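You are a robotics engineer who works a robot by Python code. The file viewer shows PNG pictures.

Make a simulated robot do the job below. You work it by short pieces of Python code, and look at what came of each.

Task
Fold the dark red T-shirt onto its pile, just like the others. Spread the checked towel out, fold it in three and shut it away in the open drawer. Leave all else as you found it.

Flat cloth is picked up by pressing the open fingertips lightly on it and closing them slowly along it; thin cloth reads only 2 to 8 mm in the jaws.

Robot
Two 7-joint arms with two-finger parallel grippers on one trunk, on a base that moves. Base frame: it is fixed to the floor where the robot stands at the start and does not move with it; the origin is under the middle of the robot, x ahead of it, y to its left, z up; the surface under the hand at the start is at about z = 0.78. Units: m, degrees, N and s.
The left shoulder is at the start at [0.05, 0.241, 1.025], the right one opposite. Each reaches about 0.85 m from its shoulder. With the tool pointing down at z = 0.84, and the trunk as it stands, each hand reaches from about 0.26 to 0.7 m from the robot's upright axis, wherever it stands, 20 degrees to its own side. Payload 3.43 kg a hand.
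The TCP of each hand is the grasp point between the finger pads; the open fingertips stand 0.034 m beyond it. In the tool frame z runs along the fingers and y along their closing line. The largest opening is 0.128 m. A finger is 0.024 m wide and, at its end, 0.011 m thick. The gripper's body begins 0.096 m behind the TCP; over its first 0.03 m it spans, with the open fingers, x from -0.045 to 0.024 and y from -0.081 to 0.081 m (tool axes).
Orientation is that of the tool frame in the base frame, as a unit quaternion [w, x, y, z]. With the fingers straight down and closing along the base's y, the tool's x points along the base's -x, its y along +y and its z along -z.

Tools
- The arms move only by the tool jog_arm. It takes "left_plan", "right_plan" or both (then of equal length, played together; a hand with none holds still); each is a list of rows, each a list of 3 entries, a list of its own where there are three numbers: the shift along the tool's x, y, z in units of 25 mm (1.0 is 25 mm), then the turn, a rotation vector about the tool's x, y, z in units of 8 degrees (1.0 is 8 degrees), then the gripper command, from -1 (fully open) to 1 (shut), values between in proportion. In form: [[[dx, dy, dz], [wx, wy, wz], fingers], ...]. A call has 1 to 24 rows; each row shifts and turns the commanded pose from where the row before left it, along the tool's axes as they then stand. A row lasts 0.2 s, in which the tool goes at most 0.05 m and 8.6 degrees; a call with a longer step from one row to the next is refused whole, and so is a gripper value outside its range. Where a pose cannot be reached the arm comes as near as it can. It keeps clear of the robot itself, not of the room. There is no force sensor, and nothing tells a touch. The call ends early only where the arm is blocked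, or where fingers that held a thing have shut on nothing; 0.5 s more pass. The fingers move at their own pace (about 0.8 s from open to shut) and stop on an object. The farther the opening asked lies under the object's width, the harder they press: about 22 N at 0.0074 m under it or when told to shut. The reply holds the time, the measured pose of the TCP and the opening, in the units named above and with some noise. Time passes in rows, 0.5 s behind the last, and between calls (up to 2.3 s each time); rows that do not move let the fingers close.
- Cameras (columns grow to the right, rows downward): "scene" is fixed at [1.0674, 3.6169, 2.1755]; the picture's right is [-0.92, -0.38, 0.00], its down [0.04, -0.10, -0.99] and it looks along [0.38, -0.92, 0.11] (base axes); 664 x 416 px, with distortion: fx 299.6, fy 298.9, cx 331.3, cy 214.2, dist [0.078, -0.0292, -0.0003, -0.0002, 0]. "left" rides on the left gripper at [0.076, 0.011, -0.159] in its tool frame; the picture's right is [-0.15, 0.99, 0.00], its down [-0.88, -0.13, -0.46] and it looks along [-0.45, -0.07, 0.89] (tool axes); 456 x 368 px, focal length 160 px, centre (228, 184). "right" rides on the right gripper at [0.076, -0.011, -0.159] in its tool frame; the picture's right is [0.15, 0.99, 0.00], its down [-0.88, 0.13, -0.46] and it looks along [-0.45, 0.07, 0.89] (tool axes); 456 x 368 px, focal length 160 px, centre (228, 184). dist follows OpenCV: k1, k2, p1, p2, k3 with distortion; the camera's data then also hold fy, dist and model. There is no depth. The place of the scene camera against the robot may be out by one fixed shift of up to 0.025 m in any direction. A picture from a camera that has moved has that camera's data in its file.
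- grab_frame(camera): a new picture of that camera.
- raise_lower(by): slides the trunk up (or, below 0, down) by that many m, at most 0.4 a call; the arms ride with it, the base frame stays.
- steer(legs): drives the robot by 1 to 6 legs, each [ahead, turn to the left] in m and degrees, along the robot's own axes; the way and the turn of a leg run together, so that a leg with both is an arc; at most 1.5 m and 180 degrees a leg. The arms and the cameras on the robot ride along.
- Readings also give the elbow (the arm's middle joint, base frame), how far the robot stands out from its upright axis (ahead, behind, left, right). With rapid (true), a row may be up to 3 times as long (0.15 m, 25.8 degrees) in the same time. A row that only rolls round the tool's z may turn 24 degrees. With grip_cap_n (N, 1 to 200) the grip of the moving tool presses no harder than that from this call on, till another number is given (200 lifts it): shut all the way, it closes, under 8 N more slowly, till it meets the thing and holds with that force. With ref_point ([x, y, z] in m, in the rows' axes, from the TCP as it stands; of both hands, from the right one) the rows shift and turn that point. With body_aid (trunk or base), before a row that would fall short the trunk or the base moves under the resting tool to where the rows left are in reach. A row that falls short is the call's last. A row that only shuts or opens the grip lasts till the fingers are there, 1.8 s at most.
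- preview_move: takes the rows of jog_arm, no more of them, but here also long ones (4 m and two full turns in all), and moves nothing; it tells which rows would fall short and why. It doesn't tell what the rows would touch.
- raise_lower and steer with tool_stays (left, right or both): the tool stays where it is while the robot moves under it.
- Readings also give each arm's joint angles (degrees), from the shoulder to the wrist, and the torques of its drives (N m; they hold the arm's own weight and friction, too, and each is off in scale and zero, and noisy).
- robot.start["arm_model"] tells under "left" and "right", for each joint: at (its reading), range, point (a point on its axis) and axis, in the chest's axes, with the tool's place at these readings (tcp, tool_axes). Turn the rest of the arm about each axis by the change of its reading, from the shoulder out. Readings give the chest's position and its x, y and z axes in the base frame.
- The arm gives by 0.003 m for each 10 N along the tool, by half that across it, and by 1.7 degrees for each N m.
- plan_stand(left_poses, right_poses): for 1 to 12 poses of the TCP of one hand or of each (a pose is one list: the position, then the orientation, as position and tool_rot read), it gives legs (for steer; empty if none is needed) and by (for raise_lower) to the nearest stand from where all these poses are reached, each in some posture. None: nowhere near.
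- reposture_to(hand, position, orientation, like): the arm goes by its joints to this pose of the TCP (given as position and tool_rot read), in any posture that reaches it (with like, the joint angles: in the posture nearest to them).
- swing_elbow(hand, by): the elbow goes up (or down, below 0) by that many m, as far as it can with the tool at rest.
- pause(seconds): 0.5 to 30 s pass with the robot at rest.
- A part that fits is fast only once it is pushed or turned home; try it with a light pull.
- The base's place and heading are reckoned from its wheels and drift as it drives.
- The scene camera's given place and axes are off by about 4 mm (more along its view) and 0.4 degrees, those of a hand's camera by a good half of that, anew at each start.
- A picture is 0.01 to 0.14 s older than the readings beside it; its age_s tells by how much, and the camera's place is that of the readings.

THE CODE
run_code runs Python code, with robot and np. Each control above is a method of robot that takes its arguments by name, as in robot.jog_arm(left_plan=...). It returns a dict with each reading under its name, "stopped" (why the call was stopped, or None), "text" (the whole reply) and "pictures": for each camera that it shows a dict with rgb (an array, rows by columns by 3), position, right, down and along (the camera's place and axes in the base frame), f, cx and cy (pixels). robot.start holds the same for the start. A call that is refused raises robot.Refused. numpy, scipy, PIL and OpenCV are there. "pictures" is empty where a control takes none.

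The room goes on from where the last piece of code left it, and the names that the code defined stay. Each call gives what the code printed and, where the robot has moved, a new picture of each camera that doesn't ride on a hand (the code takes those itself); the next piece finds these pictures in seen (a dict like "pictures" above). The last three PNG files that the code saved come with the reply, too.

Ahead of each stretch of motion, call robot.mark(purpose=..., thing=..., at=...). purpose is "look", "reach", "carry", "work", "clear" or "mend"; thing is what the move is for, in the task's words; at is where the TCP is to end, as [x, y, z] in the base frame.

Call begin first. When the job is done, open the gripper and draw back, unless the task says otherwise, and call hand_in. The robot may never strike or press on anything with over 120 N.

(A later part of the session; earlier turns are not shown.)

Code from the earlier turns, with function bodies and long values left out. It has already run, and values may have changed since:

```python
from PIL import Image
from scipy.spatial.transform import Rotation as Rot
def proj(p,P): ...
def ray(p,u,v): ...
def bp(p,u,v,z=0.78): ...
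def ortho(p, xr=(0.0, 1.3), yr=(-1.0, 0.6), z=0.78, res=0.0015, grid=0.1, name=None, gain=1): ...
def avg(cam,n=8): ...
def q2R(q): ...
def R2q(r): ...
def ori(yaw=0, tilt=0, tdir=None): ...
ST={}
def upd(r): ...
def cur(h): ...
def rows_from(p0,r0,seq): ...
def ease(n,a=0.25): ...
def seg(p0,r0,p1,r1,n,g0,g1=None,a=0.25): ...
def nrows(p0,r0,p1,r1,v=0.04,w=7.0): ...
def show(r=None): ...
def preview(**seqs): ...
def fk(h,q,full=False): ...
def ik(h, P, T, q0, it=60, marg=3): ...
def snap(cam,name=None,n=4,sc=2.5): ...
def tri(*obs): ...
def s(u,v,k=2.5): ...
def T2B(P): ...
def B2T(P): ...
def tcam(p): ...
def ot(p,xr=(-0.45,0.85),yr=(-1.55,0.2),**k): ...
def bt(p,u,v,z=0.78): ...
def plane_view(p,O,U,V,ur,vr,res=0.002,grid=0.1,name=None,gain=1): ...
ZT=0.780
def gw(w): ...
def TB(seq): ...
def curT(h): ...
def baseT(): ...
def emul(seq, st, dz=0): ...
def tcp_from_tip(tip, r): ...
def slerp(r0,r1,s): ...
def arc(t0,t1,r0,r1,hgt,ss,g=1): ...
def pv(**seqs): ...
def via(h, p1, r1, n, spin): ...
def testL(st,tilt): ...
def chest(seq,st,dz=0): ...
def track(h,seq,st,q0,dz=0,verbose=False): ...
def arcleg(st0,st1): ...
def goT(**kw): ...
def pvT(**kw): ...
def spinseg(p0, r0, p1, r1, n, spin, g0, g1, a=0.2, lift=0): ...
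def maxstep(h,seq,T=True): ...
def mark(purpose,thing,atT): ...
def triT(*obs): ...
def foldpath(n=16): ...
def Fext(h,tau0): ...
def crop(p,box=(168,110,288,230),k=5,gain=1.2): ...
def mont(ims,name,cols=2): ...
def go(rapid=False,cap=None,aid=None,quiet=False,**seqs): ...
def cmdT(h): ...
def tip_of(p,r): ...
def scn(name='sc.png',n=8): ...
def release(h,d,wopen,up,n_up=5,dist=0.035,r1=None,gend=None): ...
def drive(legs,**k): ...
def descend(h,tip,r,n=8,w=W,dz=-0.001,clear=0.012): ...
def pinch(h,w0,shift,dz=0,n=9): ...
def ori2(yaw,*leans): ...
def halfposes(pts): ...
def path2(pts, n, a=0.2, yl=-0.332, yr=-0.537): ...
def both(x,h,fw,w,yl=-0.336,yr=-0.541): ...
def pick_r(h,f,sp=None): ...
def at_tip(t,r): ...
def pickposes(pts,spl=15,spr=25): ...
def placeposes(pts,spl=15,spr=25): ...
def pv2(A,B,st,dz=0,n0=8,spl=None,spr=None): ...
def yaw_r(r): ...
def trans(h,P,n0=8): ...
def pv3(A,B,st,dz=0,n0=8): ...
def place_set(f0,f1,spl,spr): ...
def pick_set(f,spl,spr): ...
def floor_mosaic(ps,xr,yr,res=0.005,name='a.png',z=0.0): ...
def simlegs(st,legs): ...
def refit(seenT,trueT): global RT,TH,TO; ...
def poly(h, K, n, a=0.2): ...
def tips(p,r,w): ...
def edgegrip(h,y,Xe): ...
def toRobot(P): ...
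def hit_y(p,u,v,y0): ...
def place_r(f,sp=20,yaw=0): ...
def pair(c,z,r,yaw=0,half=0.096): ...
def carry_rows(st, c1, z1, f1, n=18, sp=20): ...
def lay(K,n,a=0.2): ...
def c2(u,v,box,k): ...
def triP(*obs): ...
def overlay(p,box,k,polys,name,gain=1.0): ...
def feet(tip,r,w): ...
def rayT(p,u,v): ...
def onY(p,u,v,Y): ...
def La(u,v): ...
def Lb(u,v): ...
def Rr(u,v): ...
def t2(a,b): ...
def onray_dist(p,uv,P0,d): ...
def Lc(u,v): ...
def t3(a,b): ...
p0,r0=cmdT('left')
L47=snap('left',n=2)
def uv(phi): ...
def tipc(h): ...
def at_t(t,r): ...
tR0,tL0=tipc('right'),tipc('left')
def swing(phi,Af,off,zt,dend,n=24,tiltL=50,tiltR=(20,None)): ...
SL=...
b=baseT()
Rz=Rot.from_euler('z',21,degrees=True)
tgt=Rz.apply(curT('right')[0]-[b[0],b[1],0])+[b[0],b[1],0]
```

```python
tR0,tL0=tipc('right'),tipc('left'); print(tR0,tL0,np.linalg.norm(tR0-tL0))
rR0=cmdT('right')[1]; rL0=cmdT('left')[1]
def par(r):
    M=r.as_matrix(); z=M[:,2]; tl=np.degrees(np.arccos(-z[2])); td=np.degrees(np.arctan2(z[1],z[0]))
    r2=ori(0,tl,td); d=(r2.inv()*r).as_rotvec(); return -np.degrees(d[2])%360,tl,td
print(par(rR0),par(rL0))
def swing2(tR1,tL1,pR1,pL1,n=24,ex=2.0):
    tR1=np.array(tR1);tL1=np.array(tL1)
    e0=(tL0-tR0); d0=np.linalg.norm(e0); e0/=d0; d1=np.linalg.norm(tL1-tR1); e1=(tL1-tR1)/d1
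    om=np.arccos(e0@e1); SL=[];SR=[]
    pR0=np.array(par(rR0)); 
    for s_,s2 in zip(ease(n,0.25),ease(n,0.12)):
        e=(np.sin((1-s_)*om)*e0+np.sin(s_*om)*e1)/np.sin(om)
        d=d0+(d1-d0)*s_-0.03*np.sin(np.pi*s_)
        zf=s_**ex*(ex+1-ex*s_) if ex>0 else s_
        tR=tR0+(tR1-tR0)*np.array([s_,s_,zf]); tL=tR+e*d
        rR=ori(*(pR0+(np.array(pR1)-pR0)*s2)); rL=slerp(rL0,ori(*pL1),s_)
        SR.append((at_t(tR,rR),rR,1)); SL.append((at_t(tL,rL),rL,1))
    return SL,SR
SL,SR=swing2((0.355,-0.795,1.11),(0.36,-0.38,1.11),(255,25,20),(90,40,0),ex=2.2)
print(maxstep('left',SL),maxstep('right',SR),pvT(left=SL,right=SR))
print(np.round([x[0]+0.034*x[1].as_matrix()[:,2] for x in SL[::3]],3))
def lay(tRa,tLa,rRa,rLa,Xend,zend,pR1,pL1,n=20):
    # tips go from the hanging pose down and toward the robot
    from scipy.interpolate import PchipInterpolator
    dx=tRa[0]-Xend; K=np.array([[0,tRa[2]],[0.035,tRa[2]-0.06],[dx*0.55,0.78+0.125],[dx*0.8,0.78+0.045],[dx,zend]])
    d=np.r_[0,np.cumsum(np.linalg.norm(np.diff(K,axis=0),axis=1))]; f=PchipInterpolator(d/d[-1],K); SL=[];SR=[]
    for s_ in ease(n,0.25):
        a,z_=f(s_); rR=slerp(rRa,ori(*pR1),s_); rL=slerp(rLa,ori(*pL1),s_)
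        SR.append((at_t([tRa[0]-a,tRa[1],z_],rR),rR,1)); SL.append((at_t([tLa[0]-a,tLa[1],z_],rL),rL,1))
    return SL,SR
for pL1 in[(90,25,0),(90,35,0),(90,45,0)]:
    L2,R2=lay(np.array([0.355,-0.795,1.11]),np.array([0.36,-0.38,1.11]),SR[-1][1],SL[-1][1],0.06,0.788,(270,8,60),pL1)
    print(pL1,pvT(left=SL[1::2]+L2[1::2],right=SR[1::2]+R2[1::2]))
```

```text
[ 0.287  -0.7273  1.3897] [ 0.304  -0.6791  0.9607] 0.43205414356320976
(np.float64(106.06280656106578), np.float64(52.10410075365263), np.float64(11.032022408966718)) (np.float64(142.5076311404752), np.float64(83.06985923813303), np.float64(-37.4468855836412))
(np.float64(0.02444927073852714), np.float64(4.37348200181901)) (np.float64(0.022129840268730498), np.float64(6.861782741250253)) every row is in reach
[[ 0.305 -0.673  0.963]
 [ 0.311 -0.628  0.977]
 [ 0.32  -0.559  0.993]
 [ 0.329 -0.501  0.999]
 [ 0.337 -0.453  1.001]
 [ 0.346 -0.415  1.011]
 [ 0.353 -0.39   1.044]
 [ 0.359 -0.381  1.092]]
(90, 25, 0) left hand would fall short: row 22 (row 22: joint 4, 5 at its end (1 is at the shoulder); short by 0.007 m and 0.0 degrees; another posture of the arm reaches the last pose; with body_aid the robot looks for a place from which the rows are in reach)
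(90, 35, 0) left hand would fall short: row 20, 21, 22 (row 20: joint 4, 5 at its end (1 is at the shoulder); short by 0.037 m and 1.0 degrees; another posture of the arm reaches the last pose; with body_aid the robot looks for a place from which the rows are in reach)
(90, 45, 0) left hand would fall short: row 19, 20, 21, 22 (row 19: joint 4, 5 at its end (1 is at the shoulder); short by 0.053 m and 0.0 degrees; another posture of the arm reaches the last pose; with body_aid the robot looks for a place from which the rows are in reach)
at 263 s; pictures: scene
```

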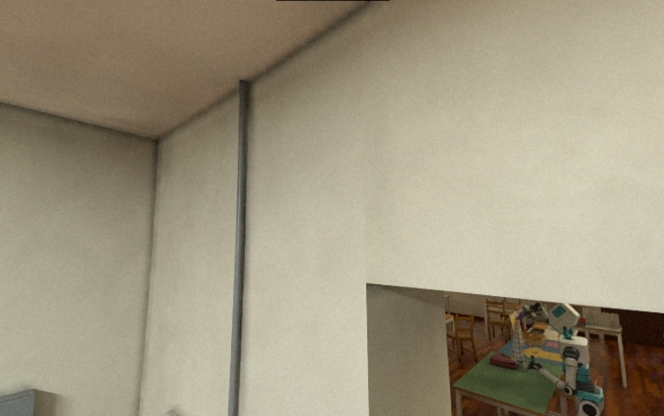

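```python
def swing2(tR1,tL1,pR1,pL1,n=24):
    tR1=np.array(tR1);tL1=np.array(tL1)
    e0=(tL0-tR0); d0=np.linalg.norm(e0); e0/=d0; d1=np.linalg.norm(tL1-tR1); e1=(tL1-tR1)/d1
    om=np.arccos(e0@e1); SL=[];SR=[]
    pR0=np.array(par(rR0)); 
    for s_,s2 in zip(ease(n,0.3),ease(n,0.12)):
        e=(np.sin((1-s_)*om)*e0+np.sin(s_*om)*e1)/np.sin(om)
        d=d0+(d1-d0)*s_-0.025*np.sin(np.pi*s_)
        tR=tR0+(tR1-tR0)*s_; tR[2]=tL0[2]+(tL1[2]-tL0[2])*(1-(1-s_)**2.2)-e[2]*d; tL=tR+e*d
        rR=ori(*(pR0+(np.array(pR1)-pR0)*s2)); rL=slerp(rL0,ori(*pL1),s_)
        SR.append((at_t(tR,rR),rR,1)); SL.append((at_t(tL,rL),rL,1))
    return SL,SR
tRa,tLa=np.array([0.355,-0.795,1.11]),np.array([0.36,-0.38,1.11])
for pL0 in[(90,40,0),(90,25,0)]:
  SL,SR=swing2(tRa,tLa,(255,25,20),pL0)
  print(maxstep('left',SL),maxstep('right',SR),pvT(left=SL,right=SR))
  for pL1 in[(90,10,0),(90,18,0),(90,25,0),(90,25,-30),(90,30,-40)]:
    L2,R2=lay(tRa,tLa,SR[-1][1],SL[-1][1],0.06,0.788,(270,8,60),pL1)
    print('  ',pL1,pvT(left=SL[1::2]+L2[1::2],right=SR[1::2]+R2[1::2])[:160])
print(np.round([np.r_[x[0]+0.034*x[1].as_matrix()[:,2],y[0]+0.034*y[1].as_matrix()[:,2]] for x,y in zip(SL[::3],SR[::3])],3))
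```

```text
(np.float64(0.028039045821188147), np.float64(4.575195423224319)) (np.float64(0.026657024205043834), np.float64(6.861782741250253)) every row is in reach
   (90, 10, 0) every row is in reach
   (90, 18, 0) every row is in reach
   (90, 25, 0) left hand would fall short: row 22 (row 22: joint 4, 5 at its end (1 is at the shoulder); short by 0.007 m and 0.0 degrees; another posture of the arm reaches t
   (90, 25, -30) every row is in reach
   (90, 30, -40) every row is in reach
(np.float64(0.028389564324755548), np.float64(4.684273608966719)) (np.float64(0.026657024205043834), np.float64(6.861782741250253)) every row is in reach
   (90, 10, 0) every row is in reach
   (90, 18, 0) every row is in reach
   (90, 25, 0) every row is in reach
   (90, 25, -30) every row is in reach
   (90, 30, -40) every row is in reach
[[ 0.305 -0.673  0.965  0.288 -0.728  1.392]
 [ 0.31  -0.631  0.989  0.293 -0.733  1.399]
 [ 0.319 -0.563  1.027  0.303 -0.743  1.396]
 [ 0.329 -0.499  1.06   0.314 -0.754  1.371]
 [ 0.338 -0.448  1.085  0.325 -0.765  1.326]
 [ 0.346 -0.41   1.1    0.335 -0.776  1.263]
 [ 0.354 -0.386  1.108  0.346 -0.786  1.186]
 [ 0.359 -0.38   1.11   0.353 -0.793  1.128]]
at 263 s; pictures: scene
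```

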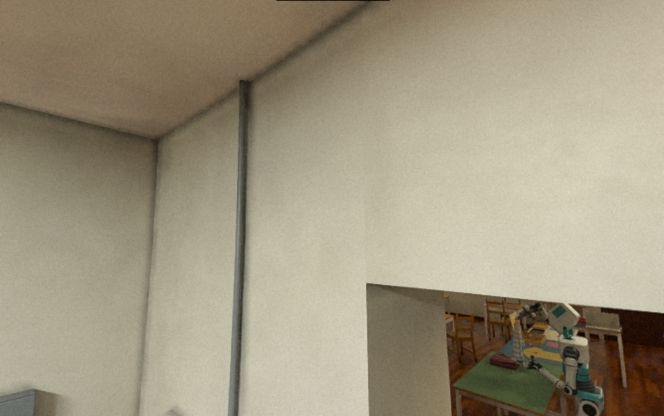

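```python
mark('work','checked towel',SR[-1][0])
goT(left=SL,right=SR)
R49=snap('right','r49.png',n=1); L49=snap('left','l49.png',n=1)
S=avg('scene',4); crop(S,(485,295,600,400),9,1.6).save('sc.png')
```

```text
left err mm [-1.   0.2 -0.2] deg 0.2 w 0.0021 q [85.3, 35.0, -56.0, 88.9, -113.9, 103.0, -49.1]
right err mm [-0.4 -0.3  0.3] deg 0.3 w 0.0023 q [100.4, 45.4, -78.0, 95.2, -94.9, 87.9, -21.5]
  T left [ 0.3446 -0.3801  1.1406] tau [14.91, 0.21, 5.44, 1.13, -0.44, -0.32, 0.09] elbow [ 0.0575 -0.2017  1.201 ]
  T right [ 0.3413 -0.8003  1.1411] tau [13.46, -0.49, 5.85, -1.05, -0.21, -0.41, -0.02] elbow [ 0.0701 -1.0558  1.257 ]
at 269 s; pictures: scene, r49.png, l49.png, sc.png
```

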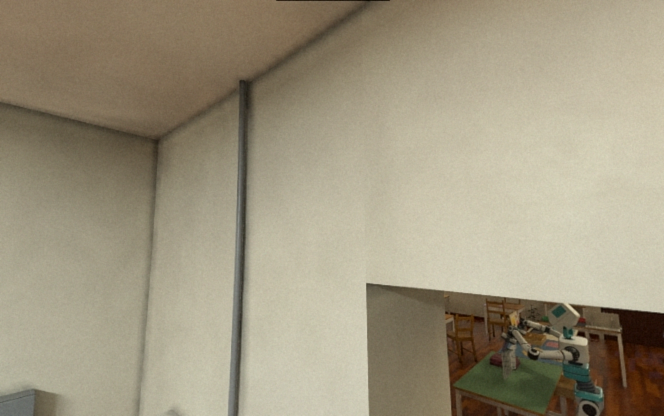

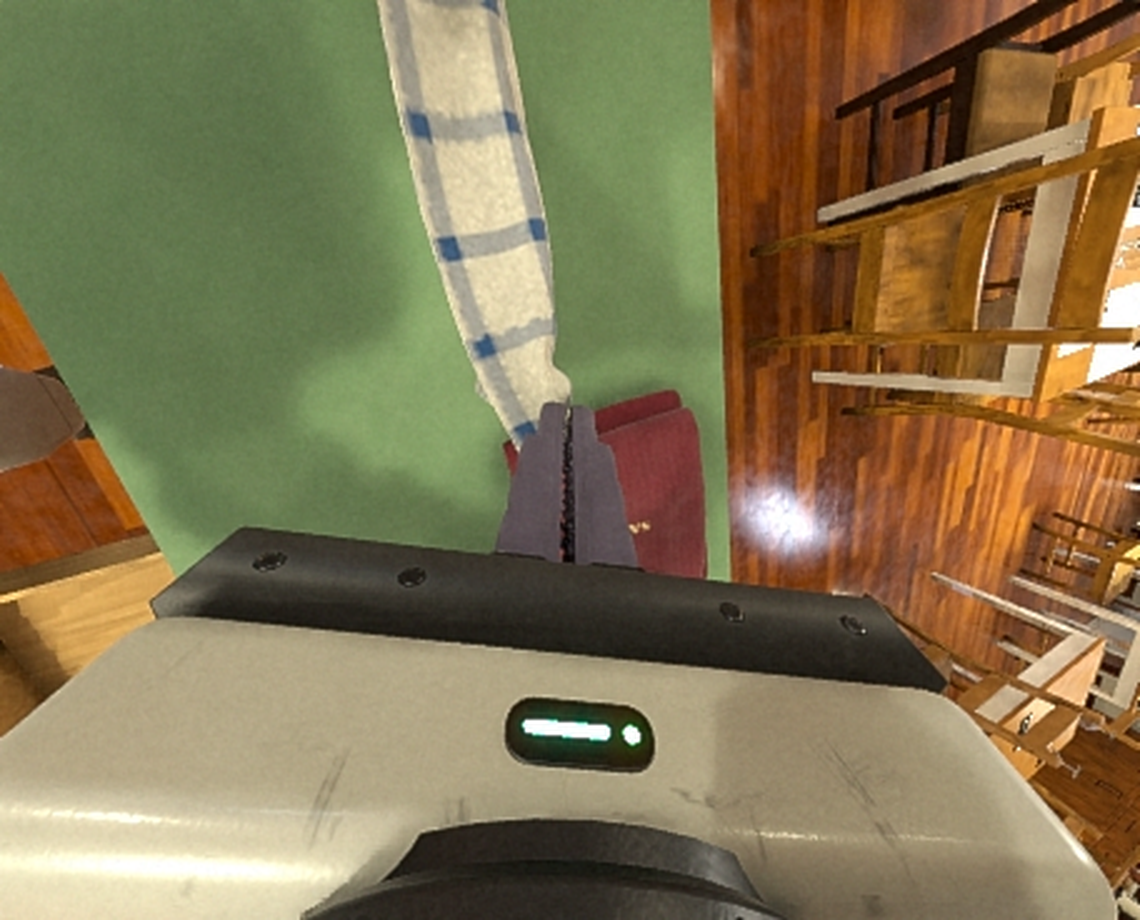

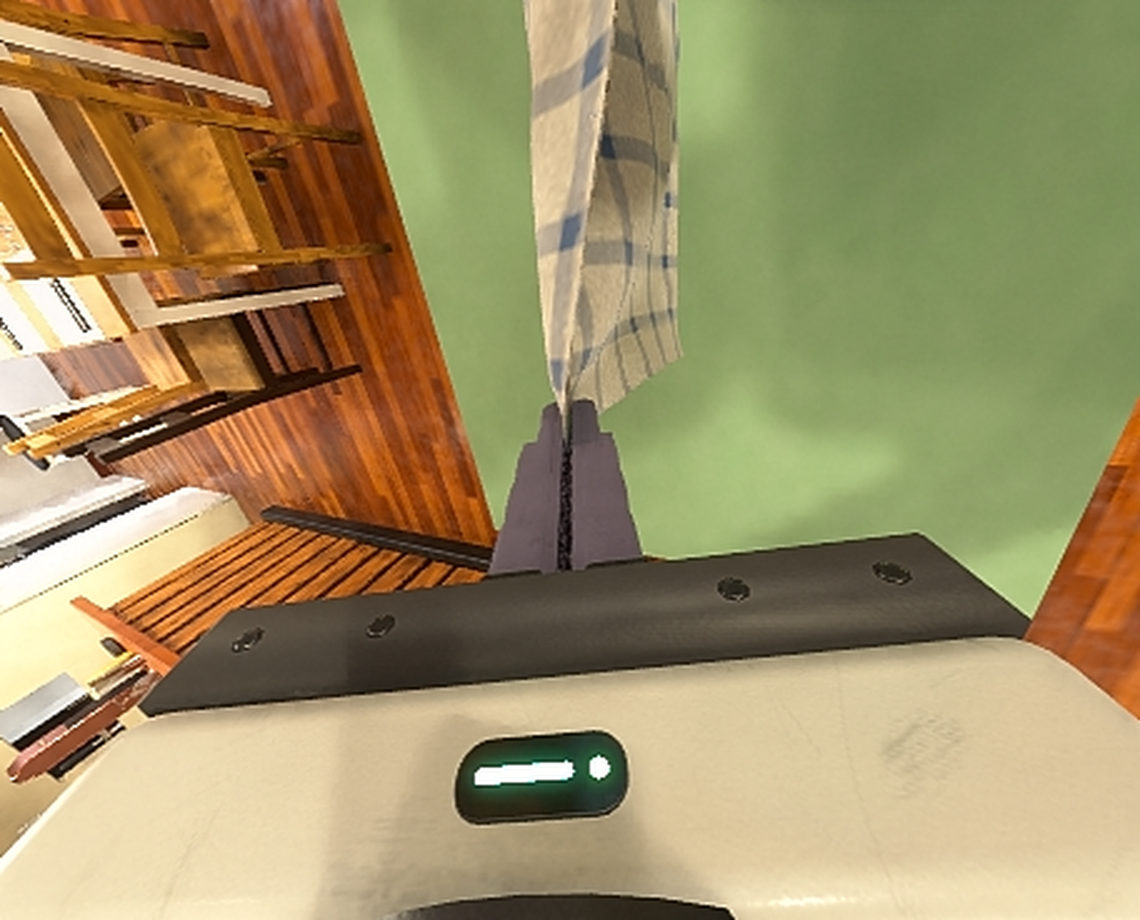

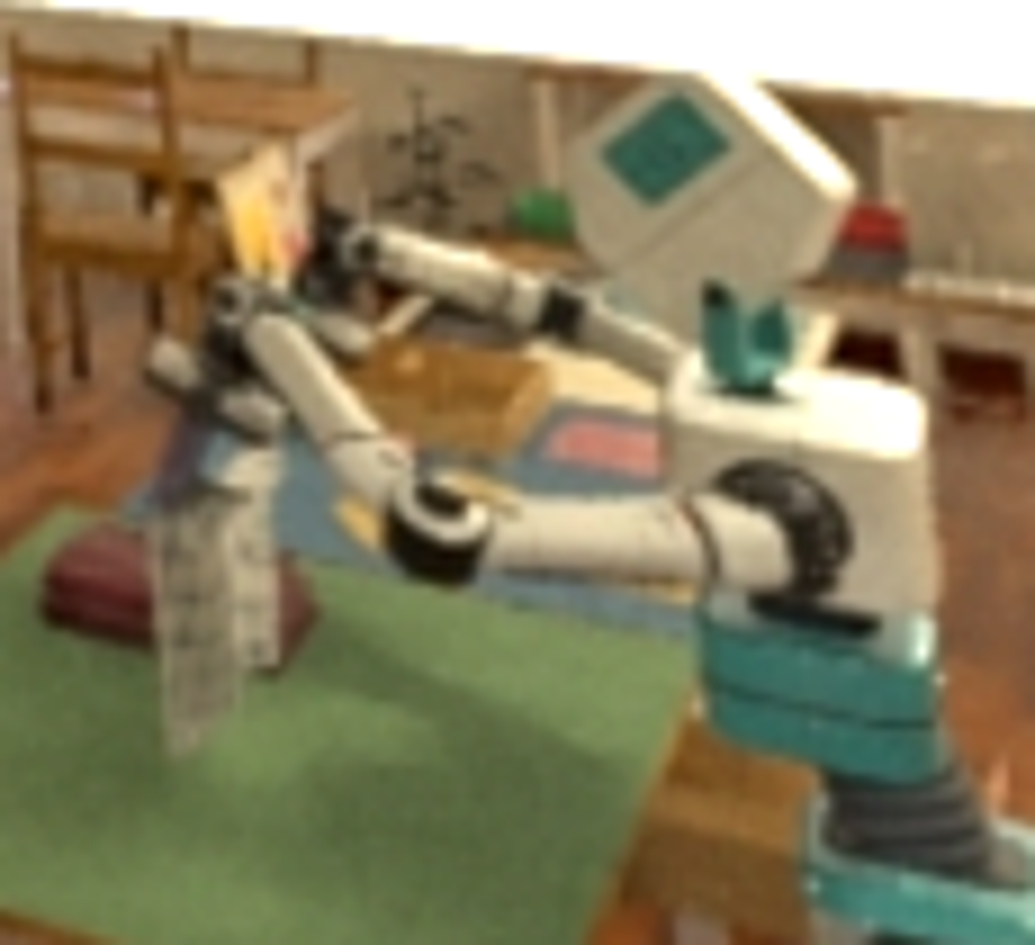

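```python
R50=snap('right',n=2); L50=snap('left',n=2)
mont([crop(L50,(190,0,300,190),5,1.1),crop(R50,(140,0,250,190),5,1.1)],'m.png',2)
def onX(p,u,v,X):
    o,d=rayT(p,u,v); return o+d*(X-o[0])/d[0]
def onZ(p,u,v,Z):
    o,d=rayT(p,u,v); return o+d*(Z-o[2])/d[2]
for Z in(0.80,0.83,0.86): print(np.round(onZ(L50,*s(682,357),Z),3))
print(np.round(B2T(L50['position']),3),np.round(B2T(R50['position']),3))
```

```text
[ 0.366 -0.334  0.8  ]
[ 0.36  -0.342  0.83 ]
[ 0.354 -0.35   0.86 ]
[ 0.268 -0.457  1.28 ] [ 0.284 -0.747  1.3  ]
at 269 s; pictures: m.png
```

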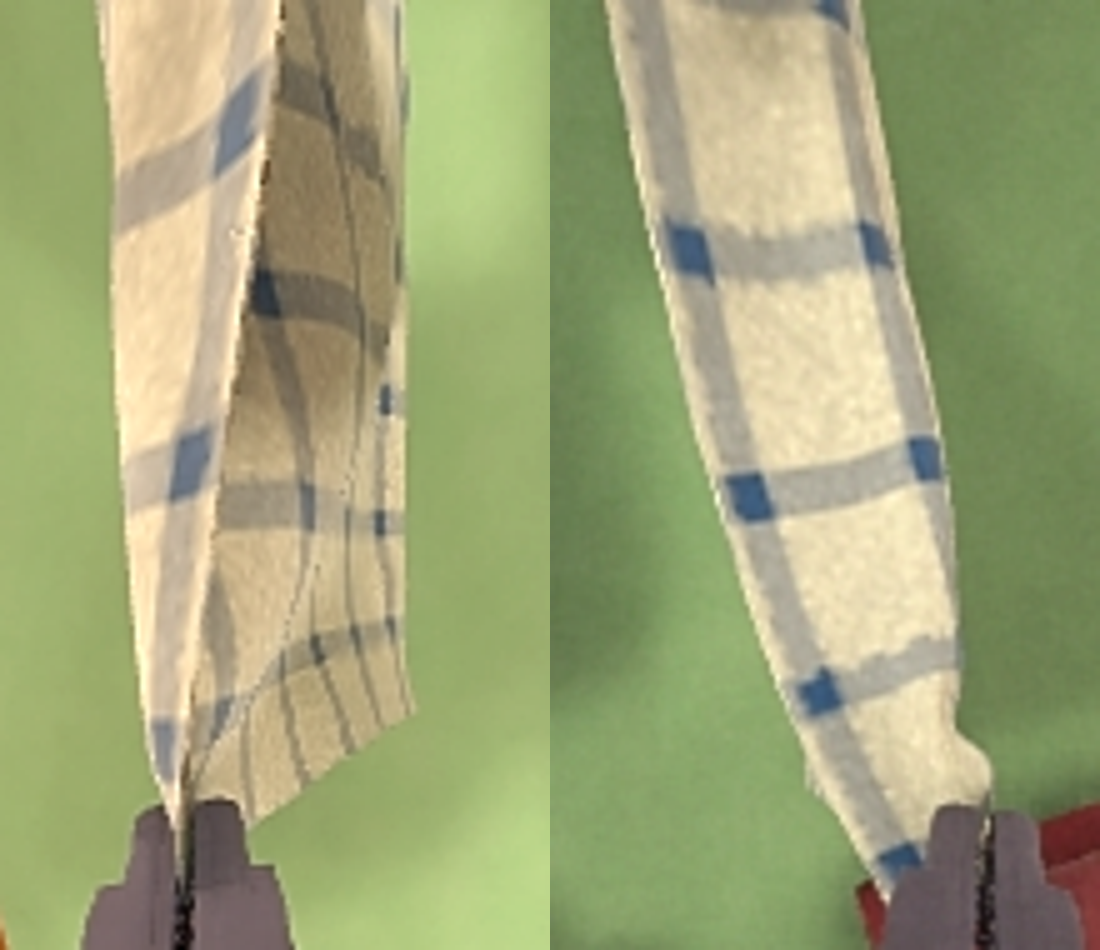

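```python
from scipy.interpolate import PchipInterpolator
tRa,tLa=tipc('right'),tipc('left'); rRa=cmdT('right')[1]; rLa=cmdT('left')[1]
K=np.array([[0,1.11],[0.018,1.05],[0.07,0.988],[0.16,0.90],[0.235,0.825],[0.275,0.797],[0.297,0.790]])
d=np.r_[0,np.cumsum(np.linalg.norm(np.diff(K,axis=0),axis=1))]; f=PchipInterpolator(d/d[-1],K); SL=[];SR=[]
for s_ in ease(20,0.25):
    a,z_=f(s_); rR=slerp(rRa,ori(268,8,60),s_); rL=slerp(rLa,ori(90,25,-10),s_); k=min(1,s_*4)
    SR.append((at_t([tRa[0]-a+0.012*s_,tRa[1]-0.002*k,z_-0.003*s_],rR),rR,1)); SL.append((at_t([tLa[0]-a,tLa[1]+0.007*k,z_],rL),rL,1))
t=pvT(left=SL,right=SR); print(t,maxstep('left',SL),maxstep('right',SR))
if 'every' in t and 'short' not in t:
    mark('work','checked towel',SR[-1][0])
    goT(left=SL,right=SR)
    R51=snap('right','r51.png',n=2); L51=snap('left','l51.png',n=2); scn()
```

```text
every row is in reach (np.float64(0.027943134354849377), np.float64(0.26383258857781766)) (np.float64(0.026962385967081684), np.float64(1.3921460087154351))
left err mm [-0.5 -0.8 -0.1] deg 0.4 w 0.0021 q [25.4, 72.9, -74.3, 143.3, -162.0, 66.7, -12.7]
right err mm [-0.1 -1.2  0.8] deg 0.1 w 0.0023 q [64.6, 61.2, -100.7, 135.0, -126.0, 69.0, -4.7]
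  T left [ 0.0486 -0.3714  0.8207] tau [4.59, 5.2, 2.96, 4.33, -0.42, -0.09, 0.08] elbow [-0.1608 -0.088   1.114 ]
  T right [ 0.0679 -0.8023  0.8215] tau [7.32, 2.45, 2.61, 2.51, 0.29, -0.05, -0.08] elbow [-0.0044 -1.1155  1.136 ]
at 273 s; pictures: scene, r51.png, l51.png, sc.png
```

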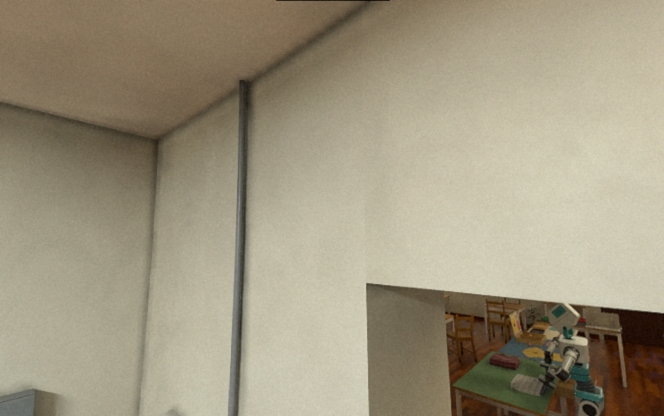

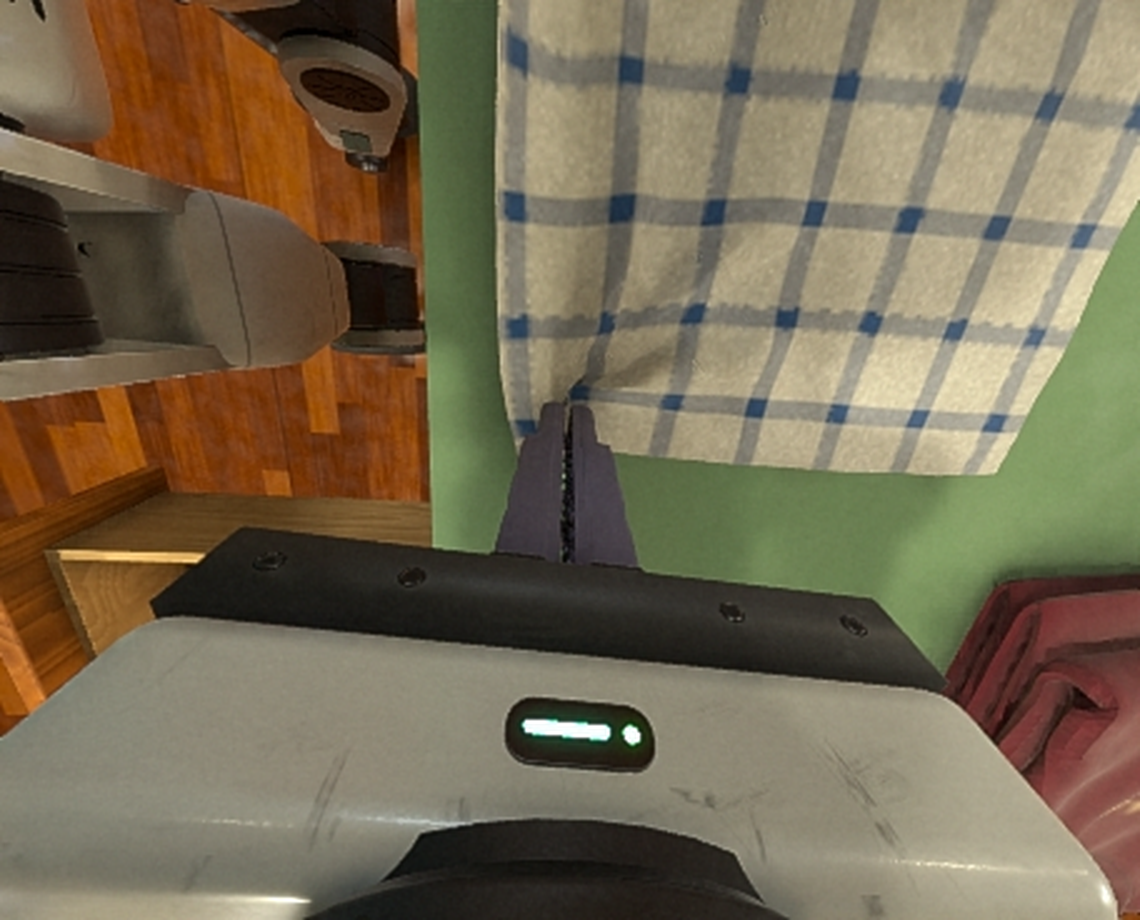

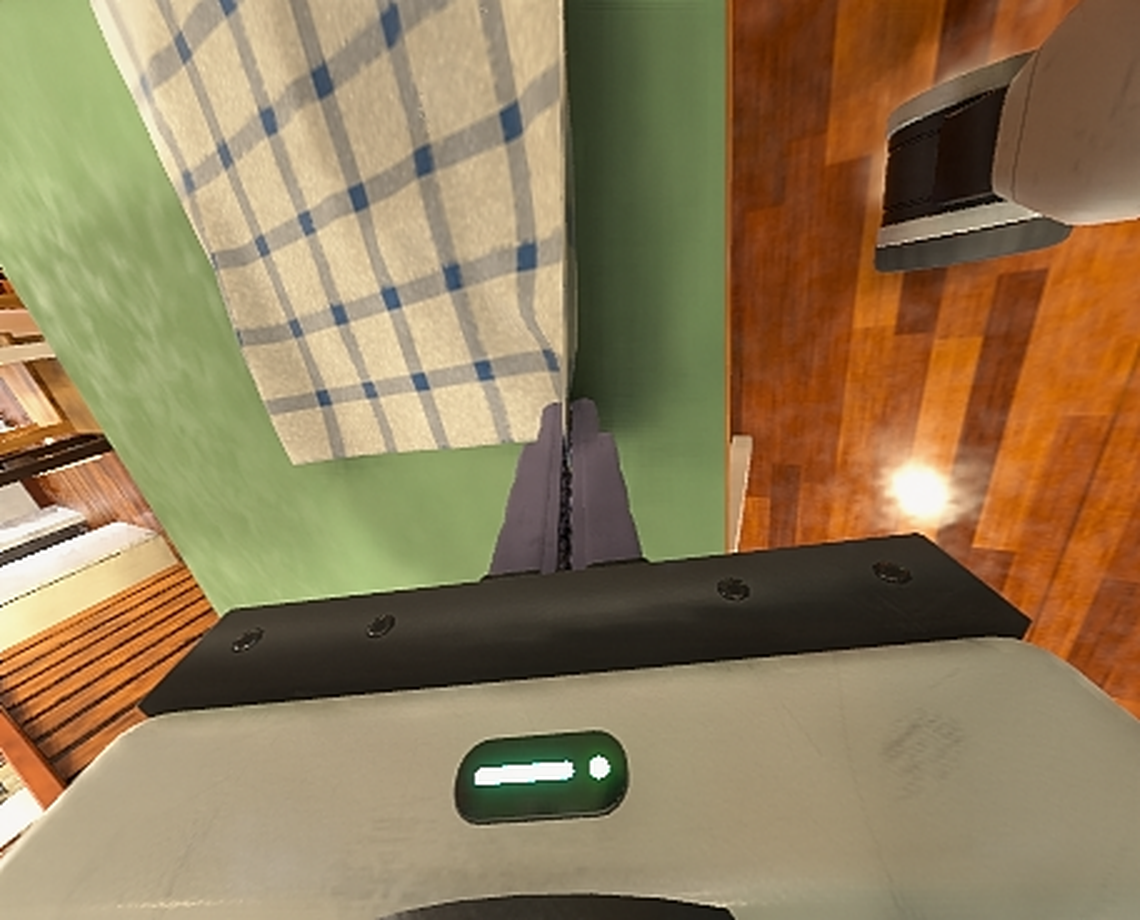

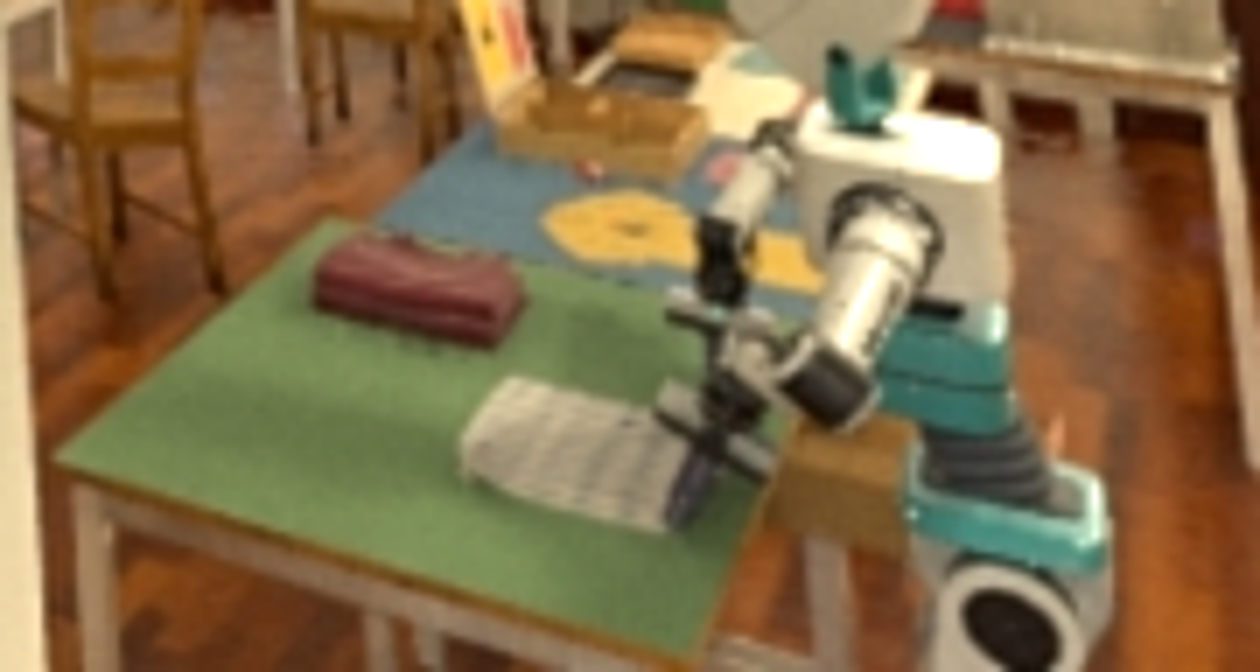

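```python
a=ot(L51,(-0.05,0.45),(-0.9,-0.28),z=0.782,res=0.0007,grid=0.05,name='a.png')
b=ot(R51,(-0.05,0.45),(-0.9,-0.28),z=0.782,res=0.0007,grid=0.05,name='b.png')
mont([Image.open('a.png'),Image.open('b.png')],'m.png',2)
S=avg('scene',8); crop(S,(500,355,570,400),16,1.5).save('sc.png')
```

```text
at 273 s; pictures: b.png, m.png, sc.png
```

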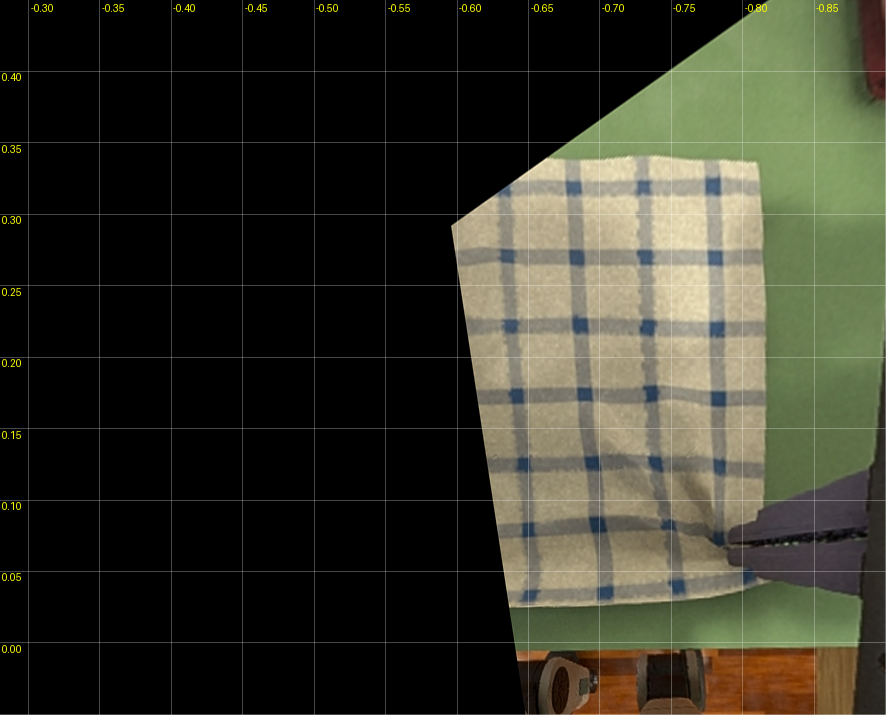

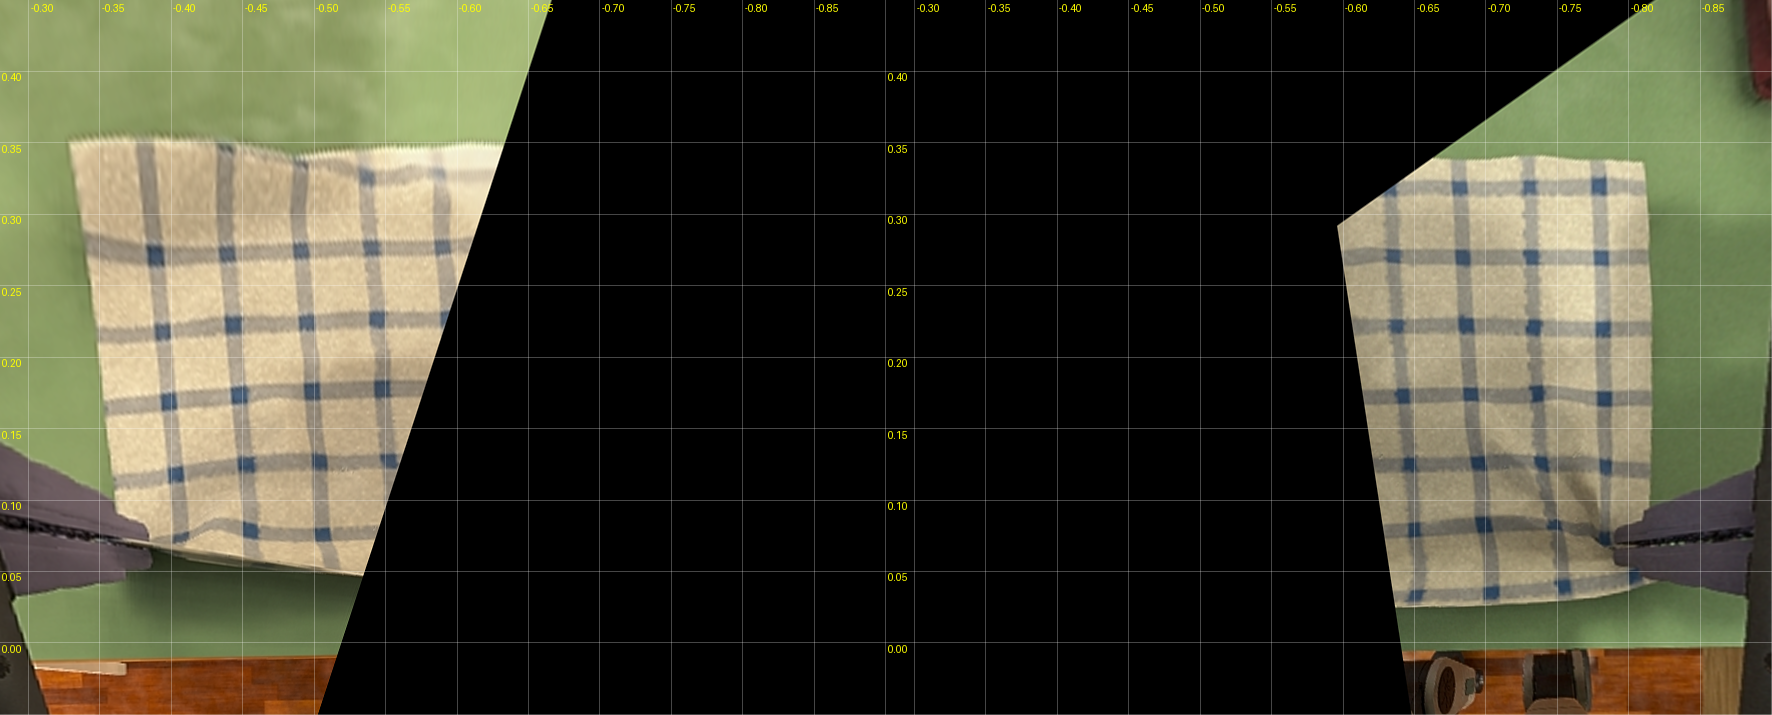

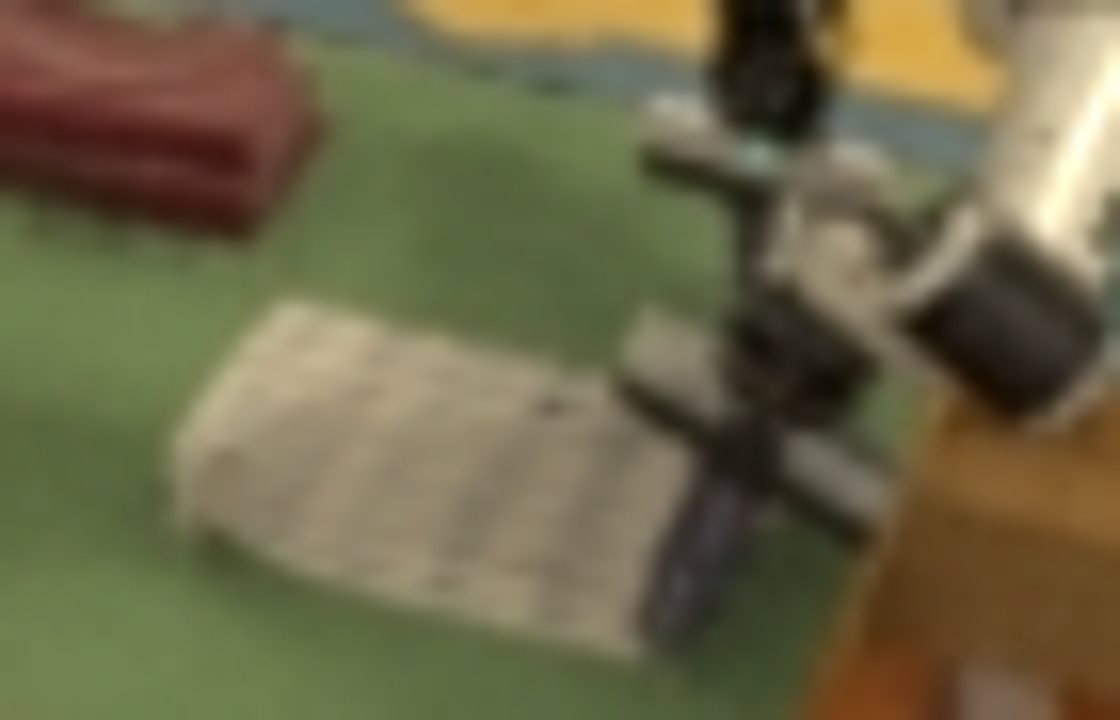

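```python
tRa,tLa=tipc('right'),tipc('left'); rRa=cmdT('right')[1]; rLa=cmdT('left')[1]
SL=[];SR=[]
for s_ in ease(4,0.3):
    rR=rRa; rL=slerp(rLa,ori(90,19,-10),s_)
    SR.append((at_t(tRa+np.array([-0.012,0,-0.001])*s_,rR),rR,1)); SL.append((at_t(tLa+np.array([-0.021,0.001,-0.002])*s_,rL),rL,1))
t=pvT(left=SL,right=SR); print(t)
if 'every' in t and 'short' not in t:
    mark('work','checked towel',SL[-1][0])
    goT(left=SL,right=SR)
    R52=snap('right',n=2); L52=snap('left',n=2)
    a=ot(L52,(-0.05,0.45),(-0.9,-0.28),z=0.782,res=0.0007,grid=0.05,name='a.png')
    b=ot(R52,(-0.05,0.45),(-0.9,-0.28),z=0.782,res=0.0007,grid=0.05,name='b.png')
    mont([Image.open('a.png'),Image.open('b.png')],'m.png',2)
    S=avg('scene',8); crop(S,(500,355,570,400),16,1.5).save('sc.png')
```

```text
every row is in reach
left err mm [ 0.3 -0.7 -0.8] deg 0.3 w 0.0021 q [27.1, 72.5, -73.6, 143.8, -153.9, 70.1, -15.1]
right err mm [-0.5 -1.5  1.2] deg 0.1 w 0.0023 q [63.5, 61.9, -101.2, 137.0, -128.1, 69.4, -3.1]
  T left [ 0.0316 -0.3706  0.8193] tau [3.86, 6.03, 3.2, 4.0, -0.28, -0.19, 0.06] elbow [-0.1576 -0.088   1.114 ]
  T right [ 0.0557 -0.8027  0.8209] tau [6.38, 1.87, 2.38, 2.64, 0.35, -0.03, -0.09] elbow [-0.0088 -1.1181  1.134 ]
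at 275 s; pictures: scene, b.png, m.png, sc.png
```

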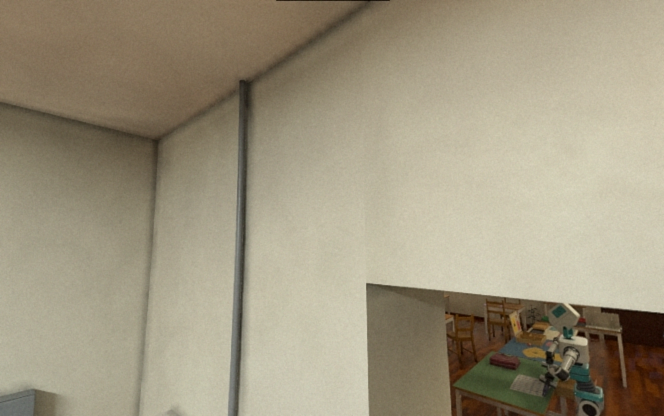

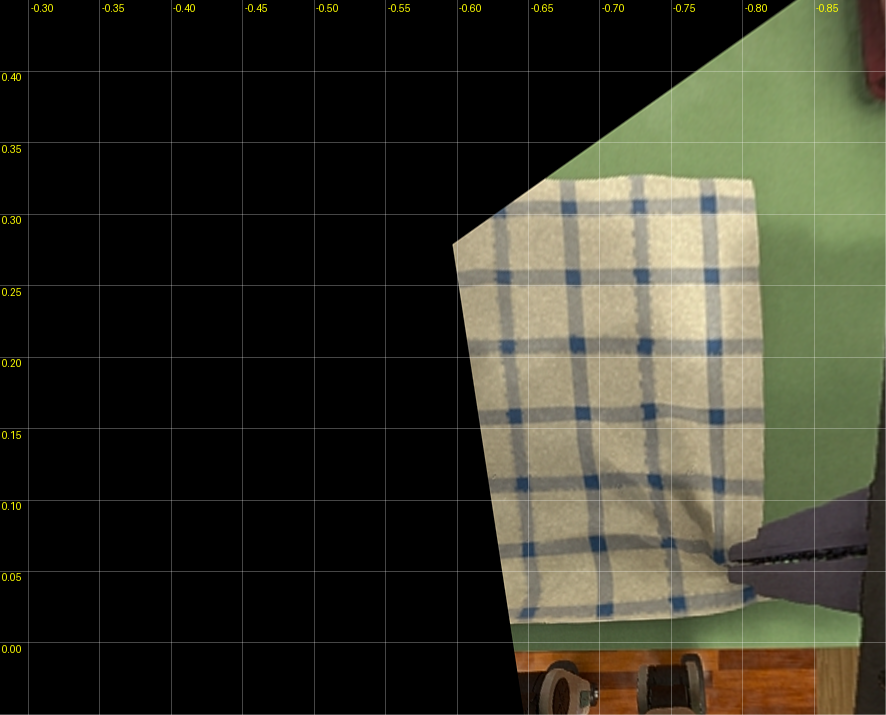

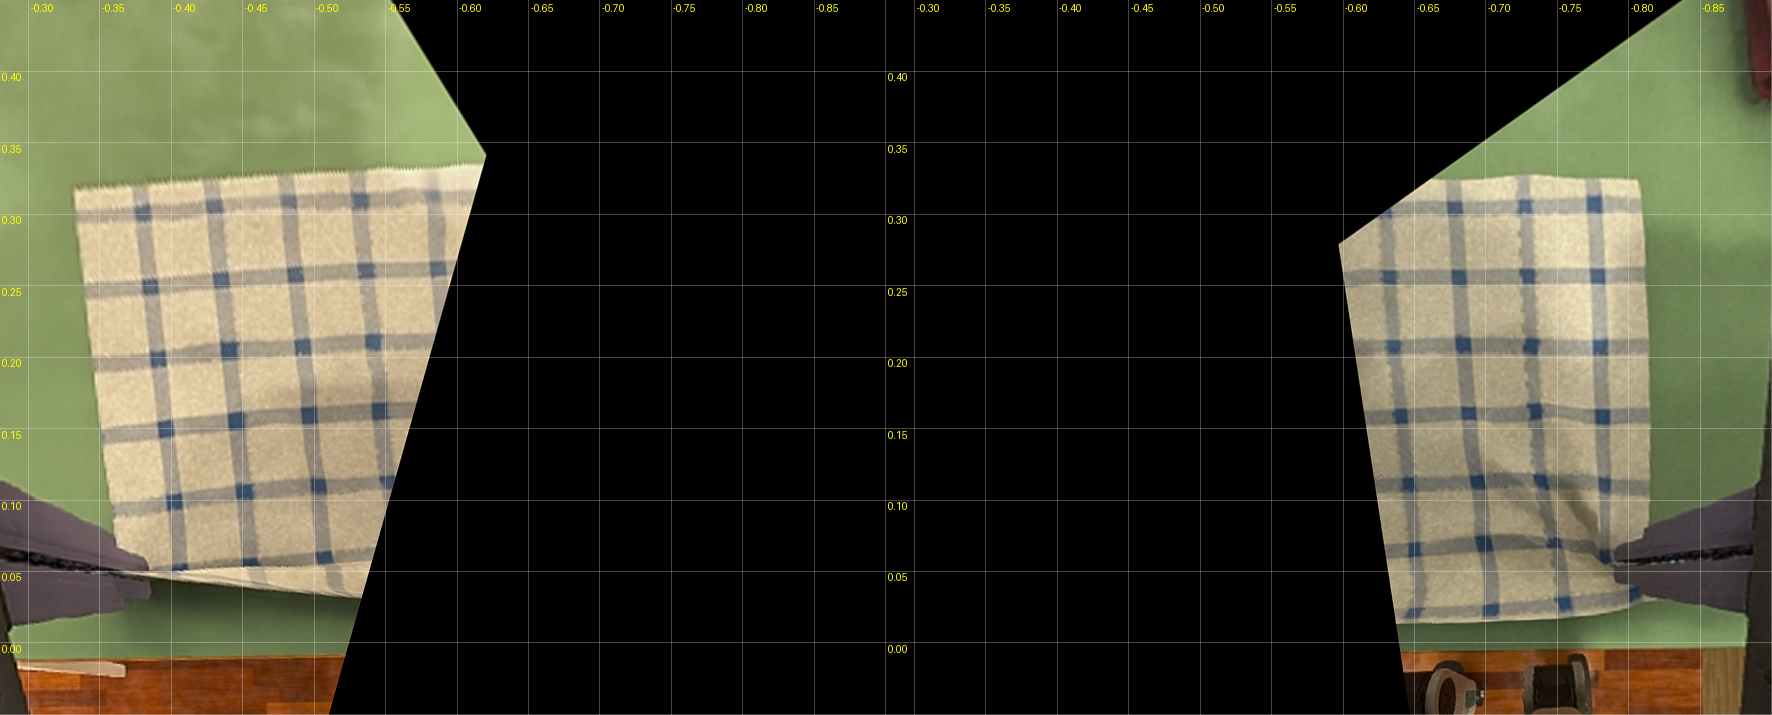

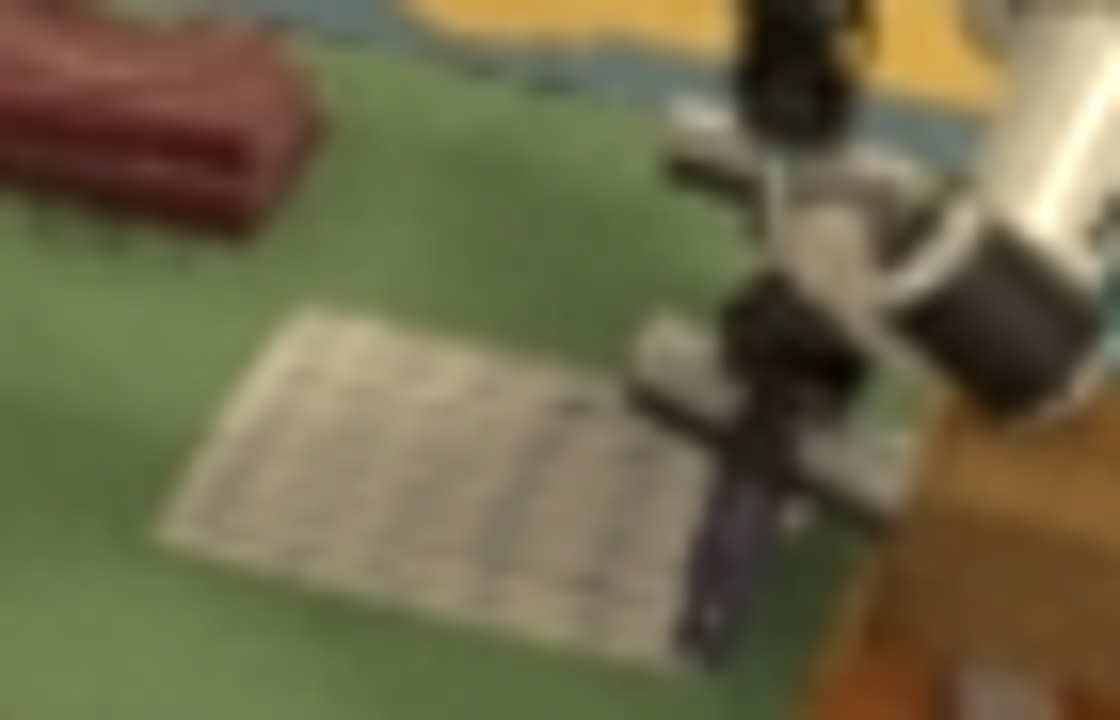

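```python
PH=4.0
ex=np.array([np.cos(np.radians(PH)),np.sin(np.radians(PH)),0]); ey=np.array([-ex[1],ex[0],0])
cD=np.array([0.007,-0.362,ZT]); cE=np.array([0.316,-0.333,ZT]); cC=np.array([0.324,-0.806,ZT]); cA=np.array([0.015,-0.83,ZT])
def lean(yaw,t): return ori(yaw,abs(t),yaw if t>0 else yaw+180)   # t>0: fingers toward the tool's -x (camera low)
def foldplan(yR=250,tR=(35,60),tL=(-22,22),n=10):
    pL=cD+ex*0.027-ey*0.013; pR=cE-ex*0.027-ey*0.016
    rL0_,rL1_=lean(94,tL[0]),lean(94,tL[1]); rR0_,rR1_=lean(yR,-tR[0]),ori(268,tR[1],80)
    ss=np.linspace(0,1,n+1)
    return arc(pL,pL-ey*0.262+[0,0,0.012],rL0_,rL1_,0.10,ss),arc(pR,pR-ey*0.262+[0,0,0.012],rR0_,rR1_,0.10,ss)
def relseq(h,w,up):
    p,r=cmdT(h); return [(p,r,gw(w)),(p+np.array(up)*0.3,r,gw(w)),(p+np.array(up),r,gw(w))]
for yR in(265,250,240):
    FL,FR=foldplan(yR)
    a=relseq('left',0.04,[0,0,0.04]); b=relseq('right',0.04,[0,0,0.04])
    a+=seg(a[-1][0],a[-1][1],FL[0][0]+[0,0,0.05],FL[0][1],8,gw(0.04)); b+=seg(b[-1][0],b[-1][1],FR[0][0]+[0,0,0.05],FR[0][1],8,gw(0.04))
    print(yR,pvT(left=a+FL,right=b+FR))
```

```text
265 left hand would fall short: row 2, 3, 4, 5, 6 (row 2: joint 4 at its end (1 is at the shoulder); short by 0.013 m and 0.0 degrees; the last pose is in reach with the trunk moved by -0.15 m; with body_aid the robot looks for a place from which the rows are in reach)
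right hand would fall short: row 12 (row 12: the arm would meet the robot's body; short by 0.05 m and 0.0 degrees; another posture of the arm reaches the last pose; with body_aid the robot looks for a place from which the rows are in reach)
250 left hand would fall short: row 2, 3, 4, 5, 6 (row 2: joint 4 at its end (1 is at the shoulder); short by 0.013 m and 0.0 degrees; the last pose is in reach with the trunk moved by -0.15 m; with body_aid the robot looks for a place from which the rows are in reach)
240 left hand would fall short: row 2, 3, 4, 5, 6 (row 2: joint 4 at its end (1 is at the shoulder); short by 0.013 m and 0.0 degrees; the last pose is in reach with the trunk moved by -0.15 m; with body_aid the robot looks for a place from which the rows are in reach)
at 275 s; pictures: scene
```

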